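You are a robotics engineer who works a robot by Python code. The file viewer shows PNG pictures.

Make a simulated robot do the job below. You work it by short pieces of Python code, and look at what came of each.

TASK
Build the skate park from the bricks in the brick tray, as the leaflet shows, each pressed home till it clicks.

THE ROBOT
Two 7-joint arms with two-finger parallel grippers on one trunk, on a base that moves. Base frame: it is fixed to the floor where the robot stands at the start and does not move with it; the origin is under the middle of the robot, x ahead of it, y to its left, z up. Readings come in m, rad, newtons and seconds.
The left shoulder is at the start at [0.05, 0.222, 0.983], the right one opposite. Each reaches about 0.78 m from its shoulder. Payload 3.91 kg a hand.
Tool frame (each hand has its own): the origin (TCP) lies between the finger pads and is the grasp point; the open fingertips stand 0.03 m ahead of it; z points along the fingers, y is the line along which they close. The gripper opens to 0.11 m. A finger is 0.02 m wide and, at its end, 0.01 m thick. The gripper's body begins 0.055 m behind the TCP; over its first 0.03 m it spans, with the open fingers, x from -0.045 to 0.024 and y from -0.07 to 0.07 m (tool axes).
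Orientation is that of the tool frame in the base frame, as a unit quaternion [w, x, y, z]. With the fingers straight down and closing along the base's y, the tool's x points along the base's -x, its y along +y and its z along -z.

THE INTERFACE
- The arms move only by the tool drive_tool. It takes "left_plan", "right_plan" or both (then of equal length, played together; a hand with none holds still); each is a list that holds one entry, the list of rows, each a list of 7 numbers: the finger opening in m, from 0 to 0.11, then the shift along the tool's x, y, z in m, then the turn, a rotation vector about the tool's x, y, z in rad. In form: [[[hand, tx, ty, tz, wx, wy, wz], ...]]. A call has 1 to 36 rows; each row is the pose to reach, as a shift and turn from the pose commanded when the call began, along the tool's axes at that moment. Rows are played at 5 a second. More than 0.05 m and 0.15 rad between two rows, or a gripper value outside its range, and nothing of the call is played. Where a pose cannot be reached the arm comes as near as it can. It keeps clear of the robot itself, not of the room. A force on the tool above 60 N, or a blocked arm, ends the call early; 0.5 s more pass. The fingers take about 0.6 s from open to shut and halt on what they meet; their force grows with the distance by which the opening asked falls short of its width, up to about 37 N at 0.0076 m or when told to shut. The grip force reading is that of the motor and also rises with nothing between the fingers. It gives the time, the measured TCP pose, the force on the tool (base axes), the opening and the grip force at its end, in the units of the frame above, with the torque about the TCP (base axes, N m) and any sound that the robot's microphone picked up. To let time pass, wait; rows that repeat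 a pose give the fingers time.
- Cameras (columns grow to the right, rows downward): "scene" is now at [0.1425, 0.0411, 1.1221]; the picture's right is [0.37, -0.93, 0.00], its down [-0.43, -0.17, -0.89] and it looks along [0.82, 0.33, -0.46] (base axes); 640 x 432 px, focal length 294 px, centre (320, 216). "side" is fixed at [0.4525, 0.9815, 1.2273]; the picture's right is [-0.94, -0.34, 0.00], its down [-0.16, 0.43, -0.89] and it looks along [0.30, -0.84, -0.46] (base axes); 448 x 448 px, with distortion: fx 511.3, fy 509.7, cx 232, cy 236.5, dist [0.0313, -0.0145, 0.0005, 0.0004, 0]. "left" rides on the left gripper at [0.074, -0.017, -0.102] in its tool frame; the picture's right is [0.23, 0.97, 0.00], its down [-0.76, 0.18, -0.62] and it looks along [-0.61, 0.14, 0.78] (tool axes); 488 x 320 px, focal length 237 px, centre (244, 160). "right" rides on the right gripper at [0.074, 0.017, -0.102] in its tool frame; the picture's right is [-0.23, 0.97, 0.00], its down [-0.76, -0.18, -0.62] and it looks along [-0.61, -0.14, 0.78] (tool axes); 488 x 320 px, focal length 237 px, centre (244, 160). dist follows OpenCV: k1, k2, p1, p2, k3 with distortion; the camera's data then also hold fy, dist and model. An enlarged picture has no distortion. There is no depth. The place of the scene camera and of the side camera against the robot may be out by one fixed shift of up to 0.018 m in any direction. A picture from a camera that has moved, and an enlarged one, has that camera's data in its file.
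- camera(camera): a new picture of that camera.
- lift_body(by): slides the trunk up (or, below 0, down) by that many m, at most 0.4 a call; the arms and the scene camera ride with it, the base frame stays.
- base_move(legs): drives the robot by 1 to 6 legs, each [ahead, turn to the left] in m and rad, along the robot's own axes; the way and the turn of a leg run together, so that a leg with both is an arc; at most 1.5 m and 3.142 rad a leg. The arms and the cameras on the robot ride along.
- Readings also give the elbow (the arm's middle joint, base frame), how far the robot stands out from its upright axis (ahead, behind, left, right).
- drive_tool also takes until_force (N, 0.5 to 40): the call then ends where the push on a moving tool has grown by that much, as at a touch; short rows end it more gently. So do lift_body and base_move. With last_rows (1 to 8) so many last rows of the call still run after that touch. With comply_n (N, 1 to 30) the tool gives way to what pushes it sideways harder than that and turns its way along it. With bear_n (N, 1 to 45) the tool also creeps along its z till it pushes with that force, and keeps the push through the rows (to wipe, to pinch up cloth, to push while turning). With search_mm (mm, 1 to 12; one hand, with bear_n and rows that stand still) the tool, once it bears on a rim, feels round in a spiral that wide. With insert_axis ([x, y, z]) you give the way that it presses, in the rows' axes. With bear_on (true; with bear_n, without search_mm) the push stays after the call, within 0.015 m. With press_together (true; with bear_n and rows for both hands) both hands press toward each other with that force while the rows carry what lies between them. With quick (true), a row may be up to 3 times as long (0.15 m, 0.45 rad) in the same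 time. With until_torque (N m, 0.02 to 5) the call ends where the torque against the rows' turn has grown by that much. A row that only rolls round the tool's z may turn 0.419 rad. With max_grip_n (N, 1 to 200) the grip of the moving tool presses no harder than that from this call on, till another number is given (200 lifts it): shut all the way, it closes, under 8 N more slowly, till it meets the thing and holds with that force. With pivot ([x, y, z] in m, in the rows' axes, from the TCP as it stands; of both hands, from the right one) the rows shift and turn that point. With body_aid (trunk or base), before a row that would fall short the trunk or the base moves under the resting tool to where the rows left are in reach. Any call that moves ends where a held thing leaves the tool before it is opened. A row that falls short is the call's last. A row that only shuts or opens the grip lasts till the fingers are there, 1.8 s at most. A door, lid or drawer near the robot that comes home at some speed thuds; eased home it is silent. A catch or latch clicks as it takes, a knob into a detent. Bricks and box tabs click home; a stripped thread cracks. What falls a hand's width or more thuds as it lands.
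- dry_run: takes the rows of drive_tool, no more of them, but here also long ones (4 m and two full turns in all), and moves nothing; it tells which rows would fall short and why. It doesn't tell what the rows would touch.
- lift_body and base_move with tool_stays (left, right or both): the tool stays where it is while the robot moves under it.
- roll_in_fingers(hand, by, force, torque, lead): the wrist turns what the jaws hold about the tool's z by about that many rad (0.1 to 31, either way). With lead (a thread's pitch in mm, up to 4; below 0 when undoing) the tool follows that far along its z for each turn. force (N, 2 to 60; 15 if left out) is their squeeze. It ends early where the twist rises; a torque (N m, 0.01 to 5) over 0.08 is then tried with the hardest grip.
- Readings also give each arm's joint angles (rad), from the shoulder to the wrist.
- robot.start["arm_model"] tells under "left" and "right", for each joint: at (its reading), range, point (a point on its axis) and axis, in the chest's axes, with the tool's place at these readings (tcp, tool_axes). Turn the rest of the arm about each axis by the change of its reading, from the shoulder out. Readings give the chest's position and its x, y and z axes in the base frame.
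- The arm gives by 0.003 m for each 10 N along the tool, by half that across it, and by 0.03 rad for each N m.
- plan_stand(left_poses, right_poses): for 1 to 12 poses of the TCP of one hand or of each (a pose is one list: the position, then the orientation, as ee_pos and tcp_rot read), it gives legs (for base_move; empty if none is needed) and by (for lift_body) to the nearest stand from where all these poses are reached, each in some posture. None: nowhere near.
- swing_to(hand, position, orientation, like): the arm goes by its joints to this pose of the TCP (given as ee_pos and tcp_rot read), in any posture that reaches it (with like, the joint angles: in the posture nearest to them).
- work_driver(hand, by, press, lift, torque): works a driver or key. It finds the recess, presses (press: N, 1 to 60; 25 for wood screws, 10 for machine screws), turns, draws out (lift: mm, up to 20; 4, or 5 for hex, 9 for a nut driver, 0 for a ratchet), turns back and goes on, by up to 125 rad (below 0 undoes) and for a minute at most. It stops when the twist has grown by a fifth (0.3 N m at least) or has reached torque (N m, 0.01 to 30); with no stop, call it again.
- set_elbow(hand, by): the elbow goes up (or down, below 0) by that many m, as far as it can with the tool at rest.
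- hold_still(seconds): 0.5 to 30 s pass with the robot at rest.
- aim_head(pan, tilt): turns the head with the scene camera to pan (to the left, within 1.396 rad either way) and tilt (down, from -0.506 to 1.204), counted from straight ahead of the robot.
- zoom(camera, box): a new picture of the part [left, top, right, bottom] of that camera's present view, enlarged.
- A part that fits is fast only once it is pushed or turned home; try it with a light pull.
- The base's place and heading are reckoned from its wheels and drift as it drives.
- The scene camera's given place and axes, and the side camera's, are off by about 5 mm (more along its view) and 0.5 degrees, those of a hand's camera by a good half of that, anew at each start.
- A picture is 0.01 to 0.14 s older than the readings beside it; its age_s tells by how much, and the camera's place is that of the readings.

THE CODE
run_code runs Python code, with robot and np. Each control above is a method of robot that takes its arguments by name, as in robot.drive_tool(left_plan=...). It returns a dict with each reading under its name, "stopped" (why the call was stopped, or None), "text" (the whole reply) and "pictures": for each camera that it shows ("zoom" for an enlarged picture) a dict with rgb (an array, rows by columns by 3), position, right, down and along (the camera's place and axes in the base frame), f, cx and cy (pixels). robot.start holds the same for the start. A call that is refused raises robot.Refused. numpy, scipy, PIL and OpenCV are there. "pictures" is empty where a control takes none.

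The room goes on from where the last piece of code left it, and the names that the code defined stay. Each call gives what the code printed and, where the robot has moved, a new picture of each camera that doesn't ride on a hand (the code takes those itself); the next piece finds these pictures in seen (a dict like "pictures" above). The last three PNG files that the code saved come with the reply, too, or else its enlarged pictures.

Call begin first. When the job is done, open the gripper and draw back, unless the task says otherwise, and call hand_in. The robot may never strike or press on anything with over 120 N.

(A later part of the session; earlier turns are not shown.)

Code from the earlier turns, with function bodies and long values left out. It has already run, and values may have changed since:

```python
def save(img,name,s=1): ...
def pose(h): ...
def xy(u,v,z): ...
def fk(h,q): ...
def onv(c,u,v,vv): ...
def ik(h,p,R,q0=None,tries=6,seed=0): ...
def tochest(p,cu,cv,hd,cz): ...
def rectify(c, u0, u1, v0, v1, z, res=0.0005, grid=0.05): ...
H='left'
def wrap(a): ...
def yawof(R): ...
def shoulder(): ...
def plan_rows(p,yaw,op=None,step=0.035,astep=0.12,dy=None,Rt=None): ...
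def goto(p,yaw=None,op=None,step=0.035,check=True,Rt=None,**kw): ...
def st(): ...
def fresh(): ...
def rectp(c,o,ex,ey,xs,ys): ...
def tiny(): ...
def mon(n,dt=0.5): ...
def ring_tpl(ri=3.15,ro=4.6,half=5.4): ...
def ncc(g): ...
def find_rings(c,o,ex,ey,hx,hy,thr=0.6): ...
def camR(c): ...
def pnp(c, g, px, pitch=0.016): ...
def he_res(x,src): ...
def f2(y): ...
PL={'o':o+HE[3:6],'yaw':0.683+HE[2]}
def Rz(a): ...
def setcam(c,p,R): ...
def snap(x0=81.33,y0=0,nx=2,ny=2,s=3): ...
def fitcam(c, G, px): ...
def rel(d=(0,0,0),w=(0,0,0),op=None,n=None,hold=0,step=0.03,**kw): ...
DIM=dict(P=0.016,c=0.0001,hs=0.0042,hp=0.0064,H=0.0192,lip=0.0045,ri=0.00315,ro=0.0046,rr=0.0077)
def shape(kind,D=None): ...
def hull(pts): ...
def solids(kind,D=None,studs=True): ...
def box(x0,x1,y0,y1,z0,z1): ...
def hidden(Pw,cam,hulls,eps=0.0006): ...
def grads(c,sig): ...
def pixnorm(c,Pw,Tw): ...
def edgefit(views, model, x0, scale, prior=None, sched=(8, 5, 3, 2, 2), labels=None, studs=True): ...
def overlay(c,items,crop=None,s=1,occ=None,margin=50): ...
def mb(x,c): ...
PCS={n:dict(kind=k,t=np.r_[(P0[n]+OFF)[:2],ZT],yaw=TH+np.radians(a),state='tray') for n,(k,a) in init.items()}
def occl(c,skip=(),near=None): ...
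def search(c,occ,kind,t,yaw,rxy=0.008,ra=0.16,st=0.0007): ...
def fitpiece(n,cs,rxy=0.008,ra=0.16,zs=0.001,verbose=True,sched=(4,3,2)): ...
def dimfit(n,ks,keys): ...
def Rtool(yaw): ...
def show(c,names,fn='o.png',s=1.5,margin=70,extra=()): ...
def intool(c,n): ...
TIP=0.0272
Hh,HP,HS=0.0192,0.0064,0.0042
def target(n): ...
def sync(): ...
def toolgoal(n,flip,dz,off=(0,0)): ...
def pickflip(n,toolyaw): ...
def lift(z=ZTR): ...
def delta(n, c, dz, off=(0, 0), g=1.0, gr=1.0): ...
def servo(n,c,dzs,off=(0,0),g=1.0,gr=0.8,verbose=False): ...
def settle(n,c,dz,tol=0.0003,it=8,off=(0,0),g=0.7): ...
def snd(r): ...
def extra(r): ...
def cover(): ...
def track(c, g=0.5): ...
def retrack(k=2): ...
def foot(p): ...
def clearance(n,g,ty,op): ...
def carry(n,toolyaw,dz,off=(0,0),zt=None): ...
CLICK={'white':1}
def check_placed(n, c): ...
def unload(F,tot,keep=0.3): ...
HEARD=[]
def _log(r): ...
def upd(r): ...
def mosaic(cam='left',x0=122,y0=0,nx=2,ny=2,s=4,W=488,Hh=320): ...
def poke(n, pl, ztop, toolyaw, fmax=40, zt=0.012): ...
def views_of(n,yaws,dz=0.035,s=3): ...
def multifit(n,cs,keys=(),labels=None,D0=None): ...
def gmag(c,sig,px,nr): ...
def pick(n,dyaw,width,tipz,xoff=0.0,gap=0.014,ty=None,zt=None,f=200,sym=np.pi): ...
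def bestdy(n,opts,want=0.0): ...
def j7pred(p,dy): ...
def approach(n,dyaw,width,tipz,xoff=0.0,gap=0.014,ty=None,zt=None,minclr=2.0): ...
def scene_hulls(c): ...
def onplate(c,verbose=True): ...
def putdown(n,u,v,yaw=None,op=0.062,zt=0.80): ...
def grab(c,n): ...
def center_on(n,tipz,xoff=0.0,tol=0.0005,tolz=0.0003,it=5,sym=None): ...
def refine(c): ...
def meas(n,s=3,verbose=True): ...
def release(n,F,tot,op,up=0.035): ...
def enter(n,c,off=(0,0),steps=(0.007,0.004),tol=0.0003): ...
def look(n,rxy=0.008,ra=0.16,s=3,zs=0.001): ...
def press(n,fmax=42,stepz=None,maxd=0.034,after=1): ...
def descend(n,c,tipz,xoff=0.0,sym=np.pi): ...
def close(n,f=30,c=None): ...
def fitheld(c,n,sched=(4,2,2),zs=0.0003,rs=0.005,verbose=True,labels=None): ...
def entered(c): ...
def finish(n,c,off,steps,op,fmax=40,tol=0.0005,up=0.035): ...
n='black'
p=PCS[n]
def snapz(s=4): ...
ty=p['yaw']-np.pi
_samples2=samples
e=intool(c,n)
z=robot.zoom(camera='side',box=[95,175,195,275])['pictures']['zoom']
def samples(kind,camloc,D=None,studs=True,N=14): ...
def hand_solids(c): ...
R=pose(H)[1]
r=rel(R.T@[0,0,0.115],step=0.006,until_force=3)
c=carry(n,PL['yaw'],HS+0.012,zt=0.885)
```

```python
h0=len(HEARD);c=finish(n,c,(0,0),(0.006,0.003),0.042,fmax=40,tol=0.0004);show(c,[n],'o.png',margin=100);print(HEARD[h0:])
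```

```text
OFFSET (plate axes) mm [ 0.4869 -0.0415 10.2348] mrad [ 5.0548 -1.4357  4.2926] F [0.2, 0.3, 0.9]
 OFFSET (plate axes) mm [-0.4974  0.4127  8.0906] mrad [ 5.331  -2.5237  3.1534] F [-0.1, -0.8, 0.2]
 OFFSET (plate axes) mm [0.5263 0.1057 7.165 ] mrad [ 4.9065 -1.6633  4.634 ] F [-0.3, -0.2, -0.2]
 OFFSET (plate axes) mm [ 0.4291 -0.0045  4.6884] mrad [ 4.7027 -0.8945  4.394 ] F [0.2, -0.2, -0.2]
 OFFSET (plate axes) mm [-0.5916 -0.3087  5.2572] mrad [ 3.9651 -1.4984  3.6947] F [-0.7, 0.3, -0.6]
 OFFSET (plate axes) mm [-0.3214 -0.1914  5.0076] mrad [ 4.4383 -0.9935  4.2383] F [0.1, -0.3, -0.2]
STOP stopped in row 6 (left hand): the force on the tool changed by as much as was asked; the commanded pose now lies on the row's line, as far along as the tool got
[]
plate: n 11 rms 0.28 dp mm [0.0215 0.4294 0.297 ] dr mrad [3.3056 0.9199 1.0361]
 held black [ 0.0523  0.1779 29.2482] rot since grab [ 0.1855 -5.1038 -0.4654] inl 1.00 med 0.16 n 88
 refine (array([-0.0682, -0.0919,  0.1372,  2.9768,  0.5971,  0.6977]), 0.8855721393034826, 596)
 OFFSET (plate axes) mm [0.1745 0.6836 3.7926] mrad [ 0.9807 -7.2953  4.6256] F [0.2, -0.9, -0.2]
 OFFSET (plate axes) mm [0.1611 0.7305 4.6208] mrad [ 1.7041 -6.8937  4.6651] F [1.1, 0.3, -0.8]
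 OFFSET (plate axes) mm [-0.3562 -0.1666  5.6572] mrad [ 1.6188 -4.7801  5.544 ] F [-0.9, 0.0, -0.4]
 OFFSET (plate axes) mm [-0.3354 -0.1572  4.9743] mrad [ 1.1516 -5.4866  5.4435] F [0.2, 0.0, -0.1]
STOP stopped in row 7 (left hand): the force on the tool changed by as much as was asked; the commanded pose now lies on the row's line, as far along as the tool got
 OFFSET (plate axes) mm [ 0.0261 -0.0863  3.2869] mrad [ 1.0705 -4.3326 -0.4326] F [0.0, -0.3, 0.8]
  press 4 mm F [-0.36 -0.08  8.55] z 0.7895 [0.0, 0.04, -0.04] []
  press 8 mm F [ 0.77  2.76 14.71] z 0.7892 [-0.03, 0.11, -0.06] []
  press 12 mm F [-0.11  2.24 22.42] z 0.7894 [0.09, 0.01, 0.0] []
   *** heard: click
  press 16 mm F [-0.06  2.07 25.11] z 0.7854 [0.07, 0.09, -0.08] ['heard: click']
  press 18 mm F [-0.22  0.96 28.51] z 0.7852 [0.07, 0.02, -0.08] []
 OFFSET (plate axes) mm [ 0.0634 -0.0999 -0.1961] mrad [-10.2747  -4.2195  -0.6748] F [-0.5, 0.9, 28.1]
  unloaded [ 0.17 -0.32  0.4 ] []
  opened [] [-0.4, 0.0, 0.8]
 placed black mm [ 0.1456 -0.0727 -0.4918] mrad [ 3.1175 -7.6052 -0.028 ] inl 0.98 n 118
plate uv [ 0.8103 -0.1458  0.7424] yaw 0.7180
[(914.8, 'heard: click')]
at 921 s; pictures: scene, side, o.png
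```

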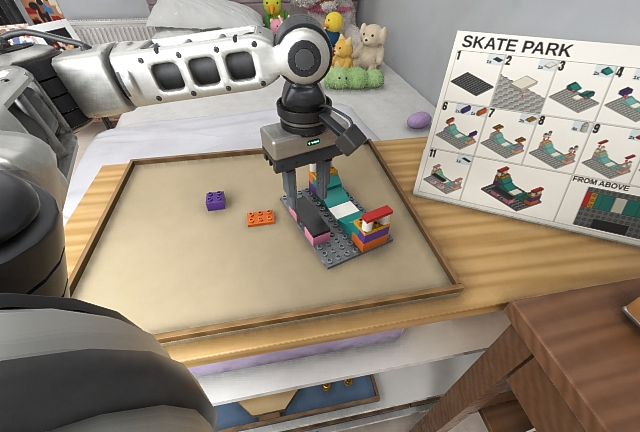

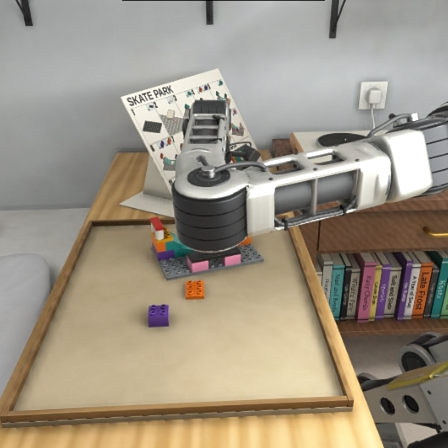

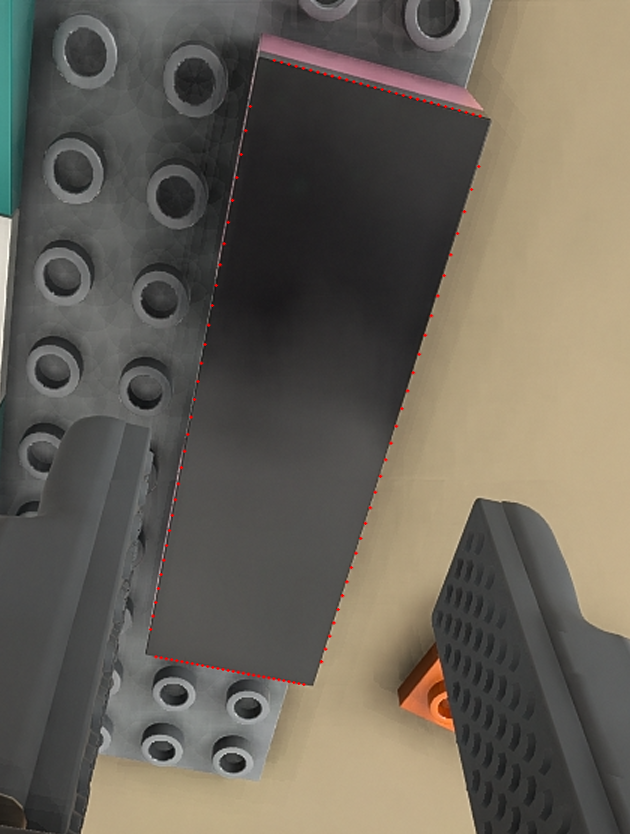

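```python
def poke2(n,pl,ztop,toolyaw,fmax,zt=0.012):
    g=lambda:PL['o']+Rz(PL['yaw'])@[pl[0]/1000,pl[1]/1000,ztop-HS]
    goto(g()+[0,0,TIP+zt],toolyaw,op=0.0,step=0.02);rel(hold=1)
    c=refine(onplate(snapz(3),False))
    e=c['R'].T@(g()-c['tcp'])-[0,0,TIP+0.003];rel(e,step=0.005,until_force=3)
    r=rel((0,0,0.008),n=8,until_force=3)
    c=refine(onplate(snapz(3),False));print(n,pl,'touch at',Rz(PL['yaw']).T@(c['tcp']+c['R']@[0,0,TIP]-g())*1000)
    k,F,tot=press(n,fmax=fmax,after=0)
    c=refine(onplate(snapz(3),False));print(' loaded at',Rz(PL['yaw']).T@(c['tcp']+c['R']@[0,0,TIP]-g())*1000)
    unload(F,tot);rel((0,0,-zt),n=3);track(c,0.3);return k,c
h0=len(HEARD)
rel(op=0.0,hold=2)
for x in(32,-32): poke2('black',(x,48),Hh+HP,PL['yaw'],20)
lift(0.88);goto(np.r_[target('redA')[0][:2],0.88],PL['yaw'])
for y in(-10,-38): poke2('redA',(88,y),3*Hh+2*HP,PL['yaw'],9)
lift(0.88);goto(np.r_[target('redB')[0][:2],0.88],PL['yaw']+np.pi)
for y in(-10,-38): poke2('redB',(-88,y),3*Hh+2*HP,PL['yaw']+np.pi,9)
lift(0.88);print(HEARD[h0:]);tiny()
```

```text
STOP stopped in row 6 (left hand): the force on the tool changed by as much as was asked; the commanded pose now lies on the row's line, as far along as the tool got
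black (32, 48) touch at [-0.2718  0.0056 -0.068 ]
  press 4 mm F [-0.7   1.39  8.67] z 0.7904 [0.02, 0.06, -0.03] []
  press 8 mm F [ 0.5   0.52 17.41] z 0.7903 [0.01, 0.0, -0.02] []
  press 12 mm F [-1.15  3.37 25.29] z 0.7902 [0.07, 0.08, -0.03] []
 loaded at [-0.2832  0.0007 -0.3736]
  unloaded [-0.24 -0.14  0.23] []
STOP stopped in row 7 (left hand): the force on the tool changed by as much as was asked; the commanded pose now lies on the row's line, as far along as the tool got
black (-32, 48) touch at [0.1744 1.4863 0.0213]
  press 4 mm F [-0.62  1.63  8.71] z 0.7906 [0.01, 0.04, 0.0] []
  press 8 mm F [-2.01  1.18 17.54] z 0.7905 [0.01, 0.06, 0.02] []
  press 12 mm F [-0.68  2.7  26.33] z 0.7904 [0.07, 0.04, -0.01] []
 loaded at [ 0.1542  1.4702 -0.3445]
  unloaded [ 0.09 -0.07  0.35] []
STOP stopped in row 5 (left hand): the force on the tool changed by as much as was asked; the commanded pose now lies on the row's line, as far along as the tool got
redA (88, -10) touch at [ 0.6376  0.6594 -0.053 ]
  press 2 mm F [0.1  0.99 4.06] z 0.8362 [-0.01, -0.04, -0.03] []
  press 4 mm F [-0.59  2.27  7.93] z 0.8361 [0.07, 0.03, 0.0] []
  press 6 mm F [-0.48  1.7  10.98] z 0.8360 [0.03, 0.03, 0.02] []
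 loaded at [ 0.5883  0.6719 -0.3257]
  unloaded [0.45 0.74 0.16] []
STOP stopped in row 7 (left hand): the force on the tool changed by as much as was asked; the commanded pose now lies on the row's line, as far along as the tool got
redA (88, -38) touch at [ 0.2111  0.5153 -0.0774]
  press 2 mm F [-0.93 -0.27  3.68] z 0.8360 [-0.01, 0.03, -0.01] []
  press 4 mm F [ 1.01 -1.14  6.8 ] z 0.8359 [-0.04, 0.0, -0.02] []
  press 6 mm F [ 0.21  0.65 11.39] z 0.8358 [-0.02, 0.03, -0.01] []
 loaded at [ 0.1781  0.471  -0.3017]
  unloaded [0.28 0.21 0.32] []
STOP stopped in row 6 (left hand): the force on the tool changed by as much as was asked; the commanded pose now lies on the row's line, as far along as the tool got
redB (-88, -10) touch at [-0.241   0.8384 -0.2653]
  press 2 mm F [0.27 0.51 4.8 ] z 0.8365 [-0.01, -0.02, -0.02] []
  press 4 mm F [-0.31  1.13  6.32] z 0.8364 [0.02, 0.02, 0.0] []
  press 6 mm F [-0.02 -0.09 10.72] z 0.8359 [0.0, -0.01, 0.02] []
 loaded at [-0.271   0.8617 -0.4217]
  unloaded [ 0.12  0.5  -0.05] []
STOP stopped in row 6 (left hand): the force on the tool changed by as much as was asked; the commanded pose now lies on the row's line, as far along as the tool got
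redB (-88, -38) touch at [-0.7135 -0.9259 -0.3019]
  press 2 mm F [-0.56  0.91  4.68] z 0.8356 [0.03, 0.01, 0.0] []
  press 4 mm F [-0.19  1.18  8.41] z 0.8355 [0.04, -0.01, -0.01] []
  press 6 mm F [ 0.39 -0.39 12.43] z 0.8355 [-0.01, 0.0, -0.02] []
 loaded at [-0.6976 -0.9603 -0.4862]
  unloaded [-0.26  0.36  0.23] []
[]
at 990 s; pictures: scene, side, none.png
```

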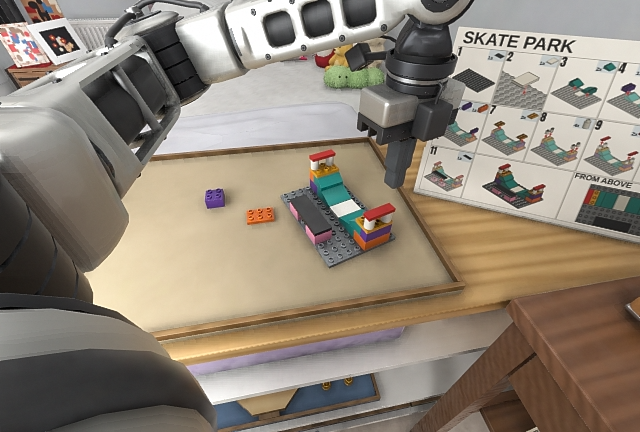

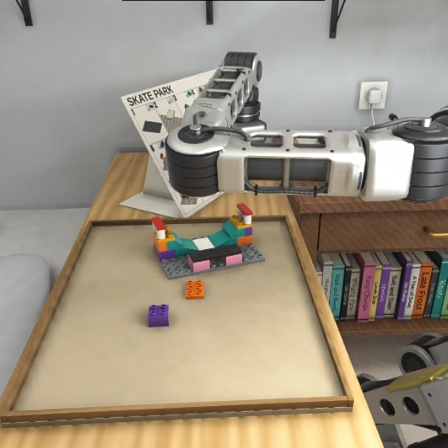

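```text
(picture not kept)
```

```python
goto(PL['o']+Rz(PL['yaw'])@[0,-0.01,0.17],PL['yaw']-np.pi/2,op=0.11);rel(hold=1)
c=snapz(3);Rp=Rz(PL['yaw'])
top=rectp(c,PL['o'],-Rp[:,0],Rp[:,1],np.arange(-0.16,0.16,0.0003),np.arange(-0.10,0.10,0.0003))[0];save(top,'top.png')
goto(xy(0.76,0.0,0.99));goto(xy(0.74,-0.12,1.06));st()
z=robot.zoom(camera='side',box=[140,170,280,310])['pictures']['zoom'];save(z['rgb'],'z1.png',2)
z=robot.zoom(camera='scene',box=[235,130,435,275])['pictures']['zoom'];save(z['rgb'],'z2.png',1.6)
print(CLICK)
```

```text
Traceback (most recent call last):
  File "code102", line 5, in <module>
    goto(xy(0.76,0.0,0.99));goto(xy(0.74,-0.12,1.06));st()
    ~~~~^^^^^^^^^^^^^^^^^^^
  File "code17", line 40, in goto
    if 'every row is in reach' not in t: raise RuntimeError(t)
                                         ^^^^^^^^^^^^^^^^^^^^^
RuntimeError: left hand would fall short: row 6 (row 6: joint 1, 6 at its end (1 is at the shoulder); short by 0.029 m and 0.0 rad; another posture of the arm reaches the last pose; with body_aid the robot looks for a place from which the rows are in reach)
at 993 s; pictures: scene, side, top.png
```

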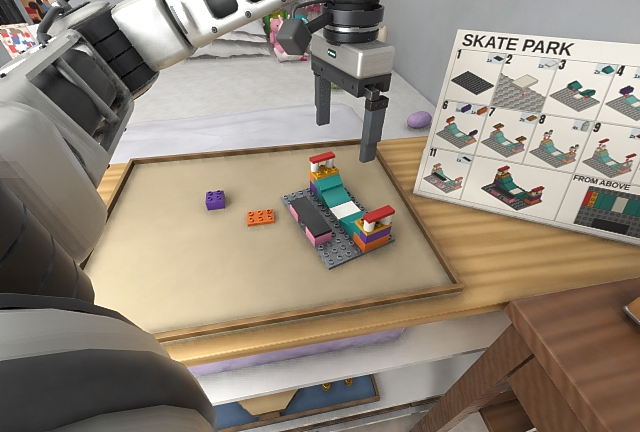

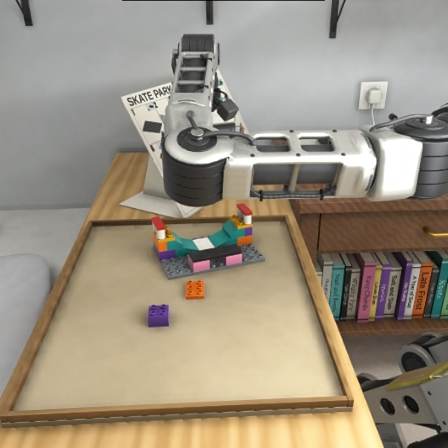

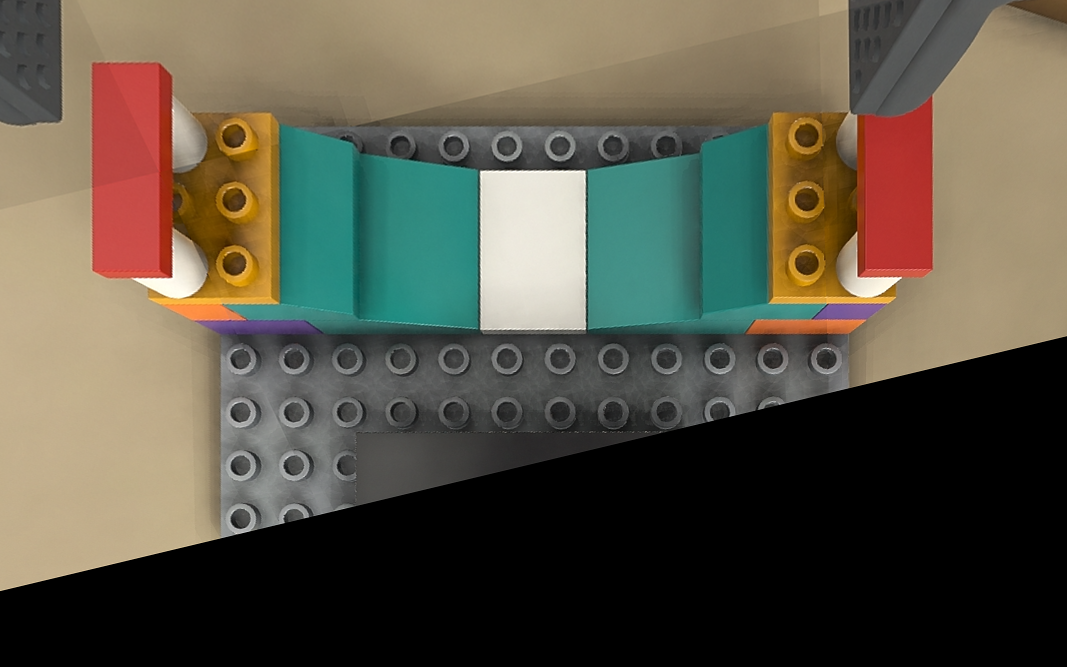

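```python
r=robot.lift_body(by=0.15)
try:
    upd(r)
except Exception as e:
    print('upd',e)
print(r['text'])
z1=robot.zoom(camera='side',box=[140,170,280,310])
c=robot.camera(camera='left')
from PIL import Image
Image.fromarray(z1['pictures']['zoom']['rgb']).save('final_side.png')
Image.fromarray(c['pictures']['left']['rgb']).resize((976,640)).save('final_left.png')
```

```text
t: 995.7
left_ee_pos: [0.8114, 0.1606, 1.0643]
left_tcp_rot: [-0.001, 0.41, 0.912, 0.003]
left_ft_force: [0.0, -0.1, 0.2]
left_ft_torque: [0.0, -0.02, -0.03]
left_grip_width: 0.1095
left_grasp_force: 0.2
left_joint angles: [1.595, 1.124, -1.25, 1.791, 1.658, -1.908, 0.412]
left_elbow: [0.7144, 0.4111, 1.1595]
right_ee_pos: [0.3314, -0.2422, 1.2144]
right_tcp_rot: [0.0, 0.284, 0.959, 0.001]
right_ft_force: [0.3, -0.8, 1.2]
right_ft_torque: [0.04, 0.01, 0.0]
right_grip_width: 0.1101
right_grasp_force: 0.0
right_joint angles: [2.95, 1.147, -2.075, 2.124, -0.703, 1.955, -2.129]
right_elbow: [0.0883, -0.3394, 1.2848]
trunk travel left (down, up): [-0.39, 0.092]
robot x, y, heading: [0.2796, 0.115, -0.575]
stands out: [0.467, 0.293, 0.549, 0.555]
chest position: [0.2809, 0.1142, 1.1494]
chest axes: [[0.8384, -0.545, -0.0001], [0.545, 0.8384, 0.0], [0.0001, 0.0, 1.0]]
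head pan, tilt: [0.801, 0.75]
at 996 s; pictures: scene, side, final_side.png, final_left.png
```

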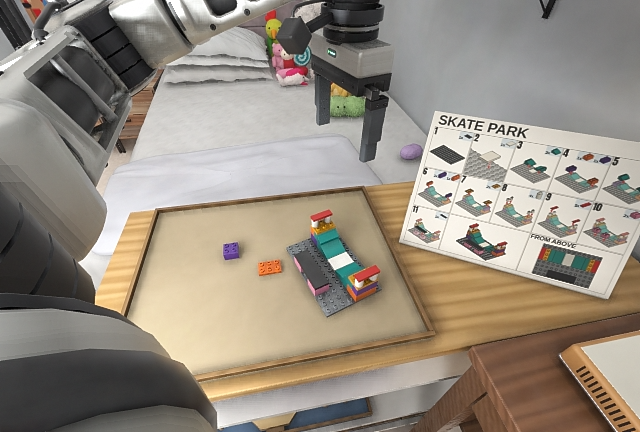

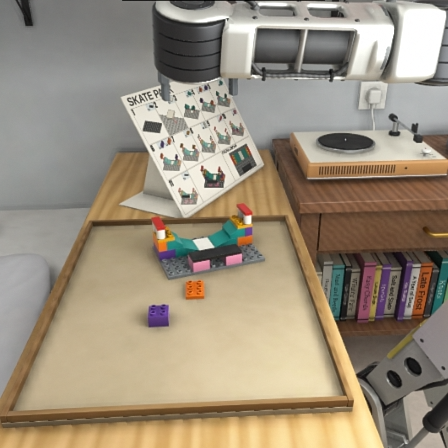

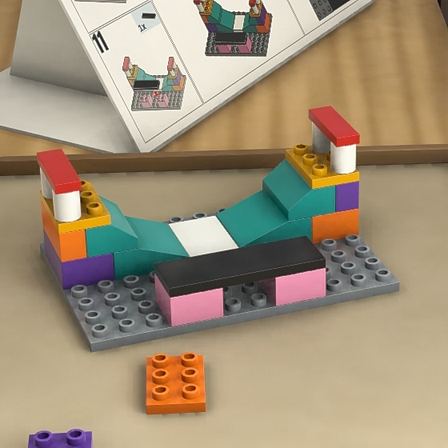

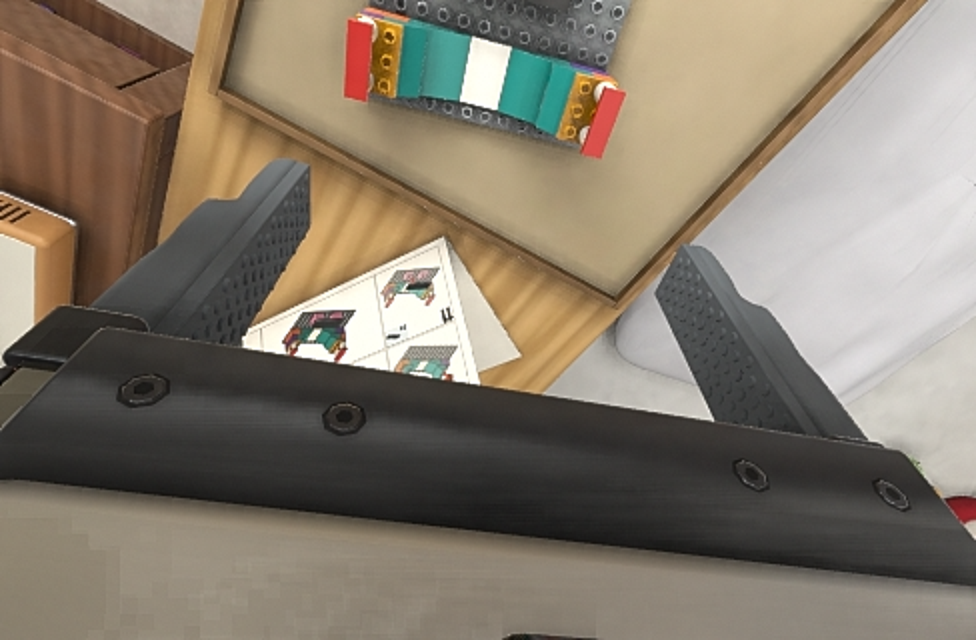

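```python
a=robot.zoom(camera='scene',box=[440,200,620,305])
b=robot.zoom(camera='scene',box=[260,195,420,325])
Image.fromarray(a['pictures']['zoom']['rgb']).resize((1280,int(1280*a['pictures']['zoom']['rgb'].shape[0]/a['pictures']['zoom']['rgb'].shape[1]))).save('final_leaf.png')
Image.fromarray(b['pictures']['zoom']['rgb']).save('final_model.png')
```

```text
at 996 s; pictures: final_leaf.png, final_model.png
```

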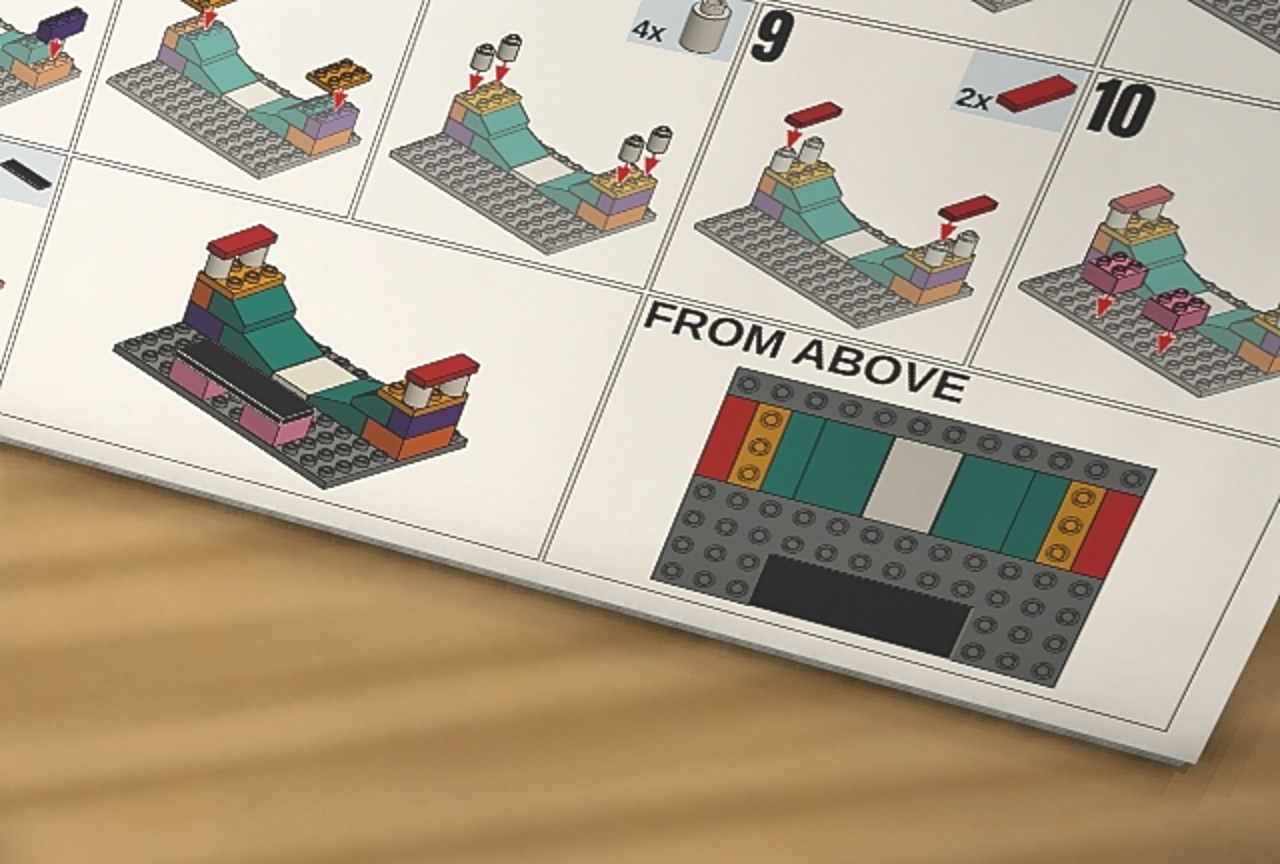

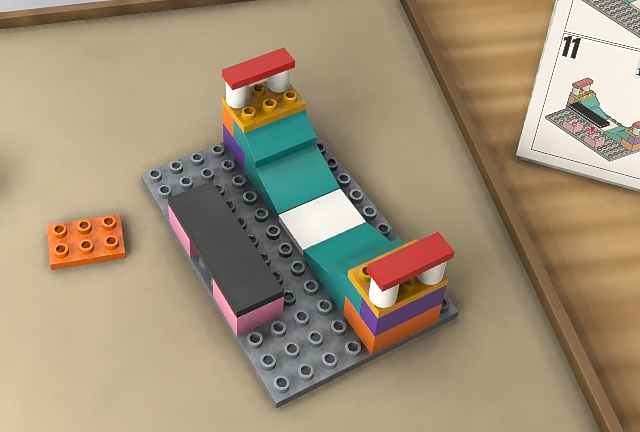

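Request:
hand_in()

```text
Handed in.
```

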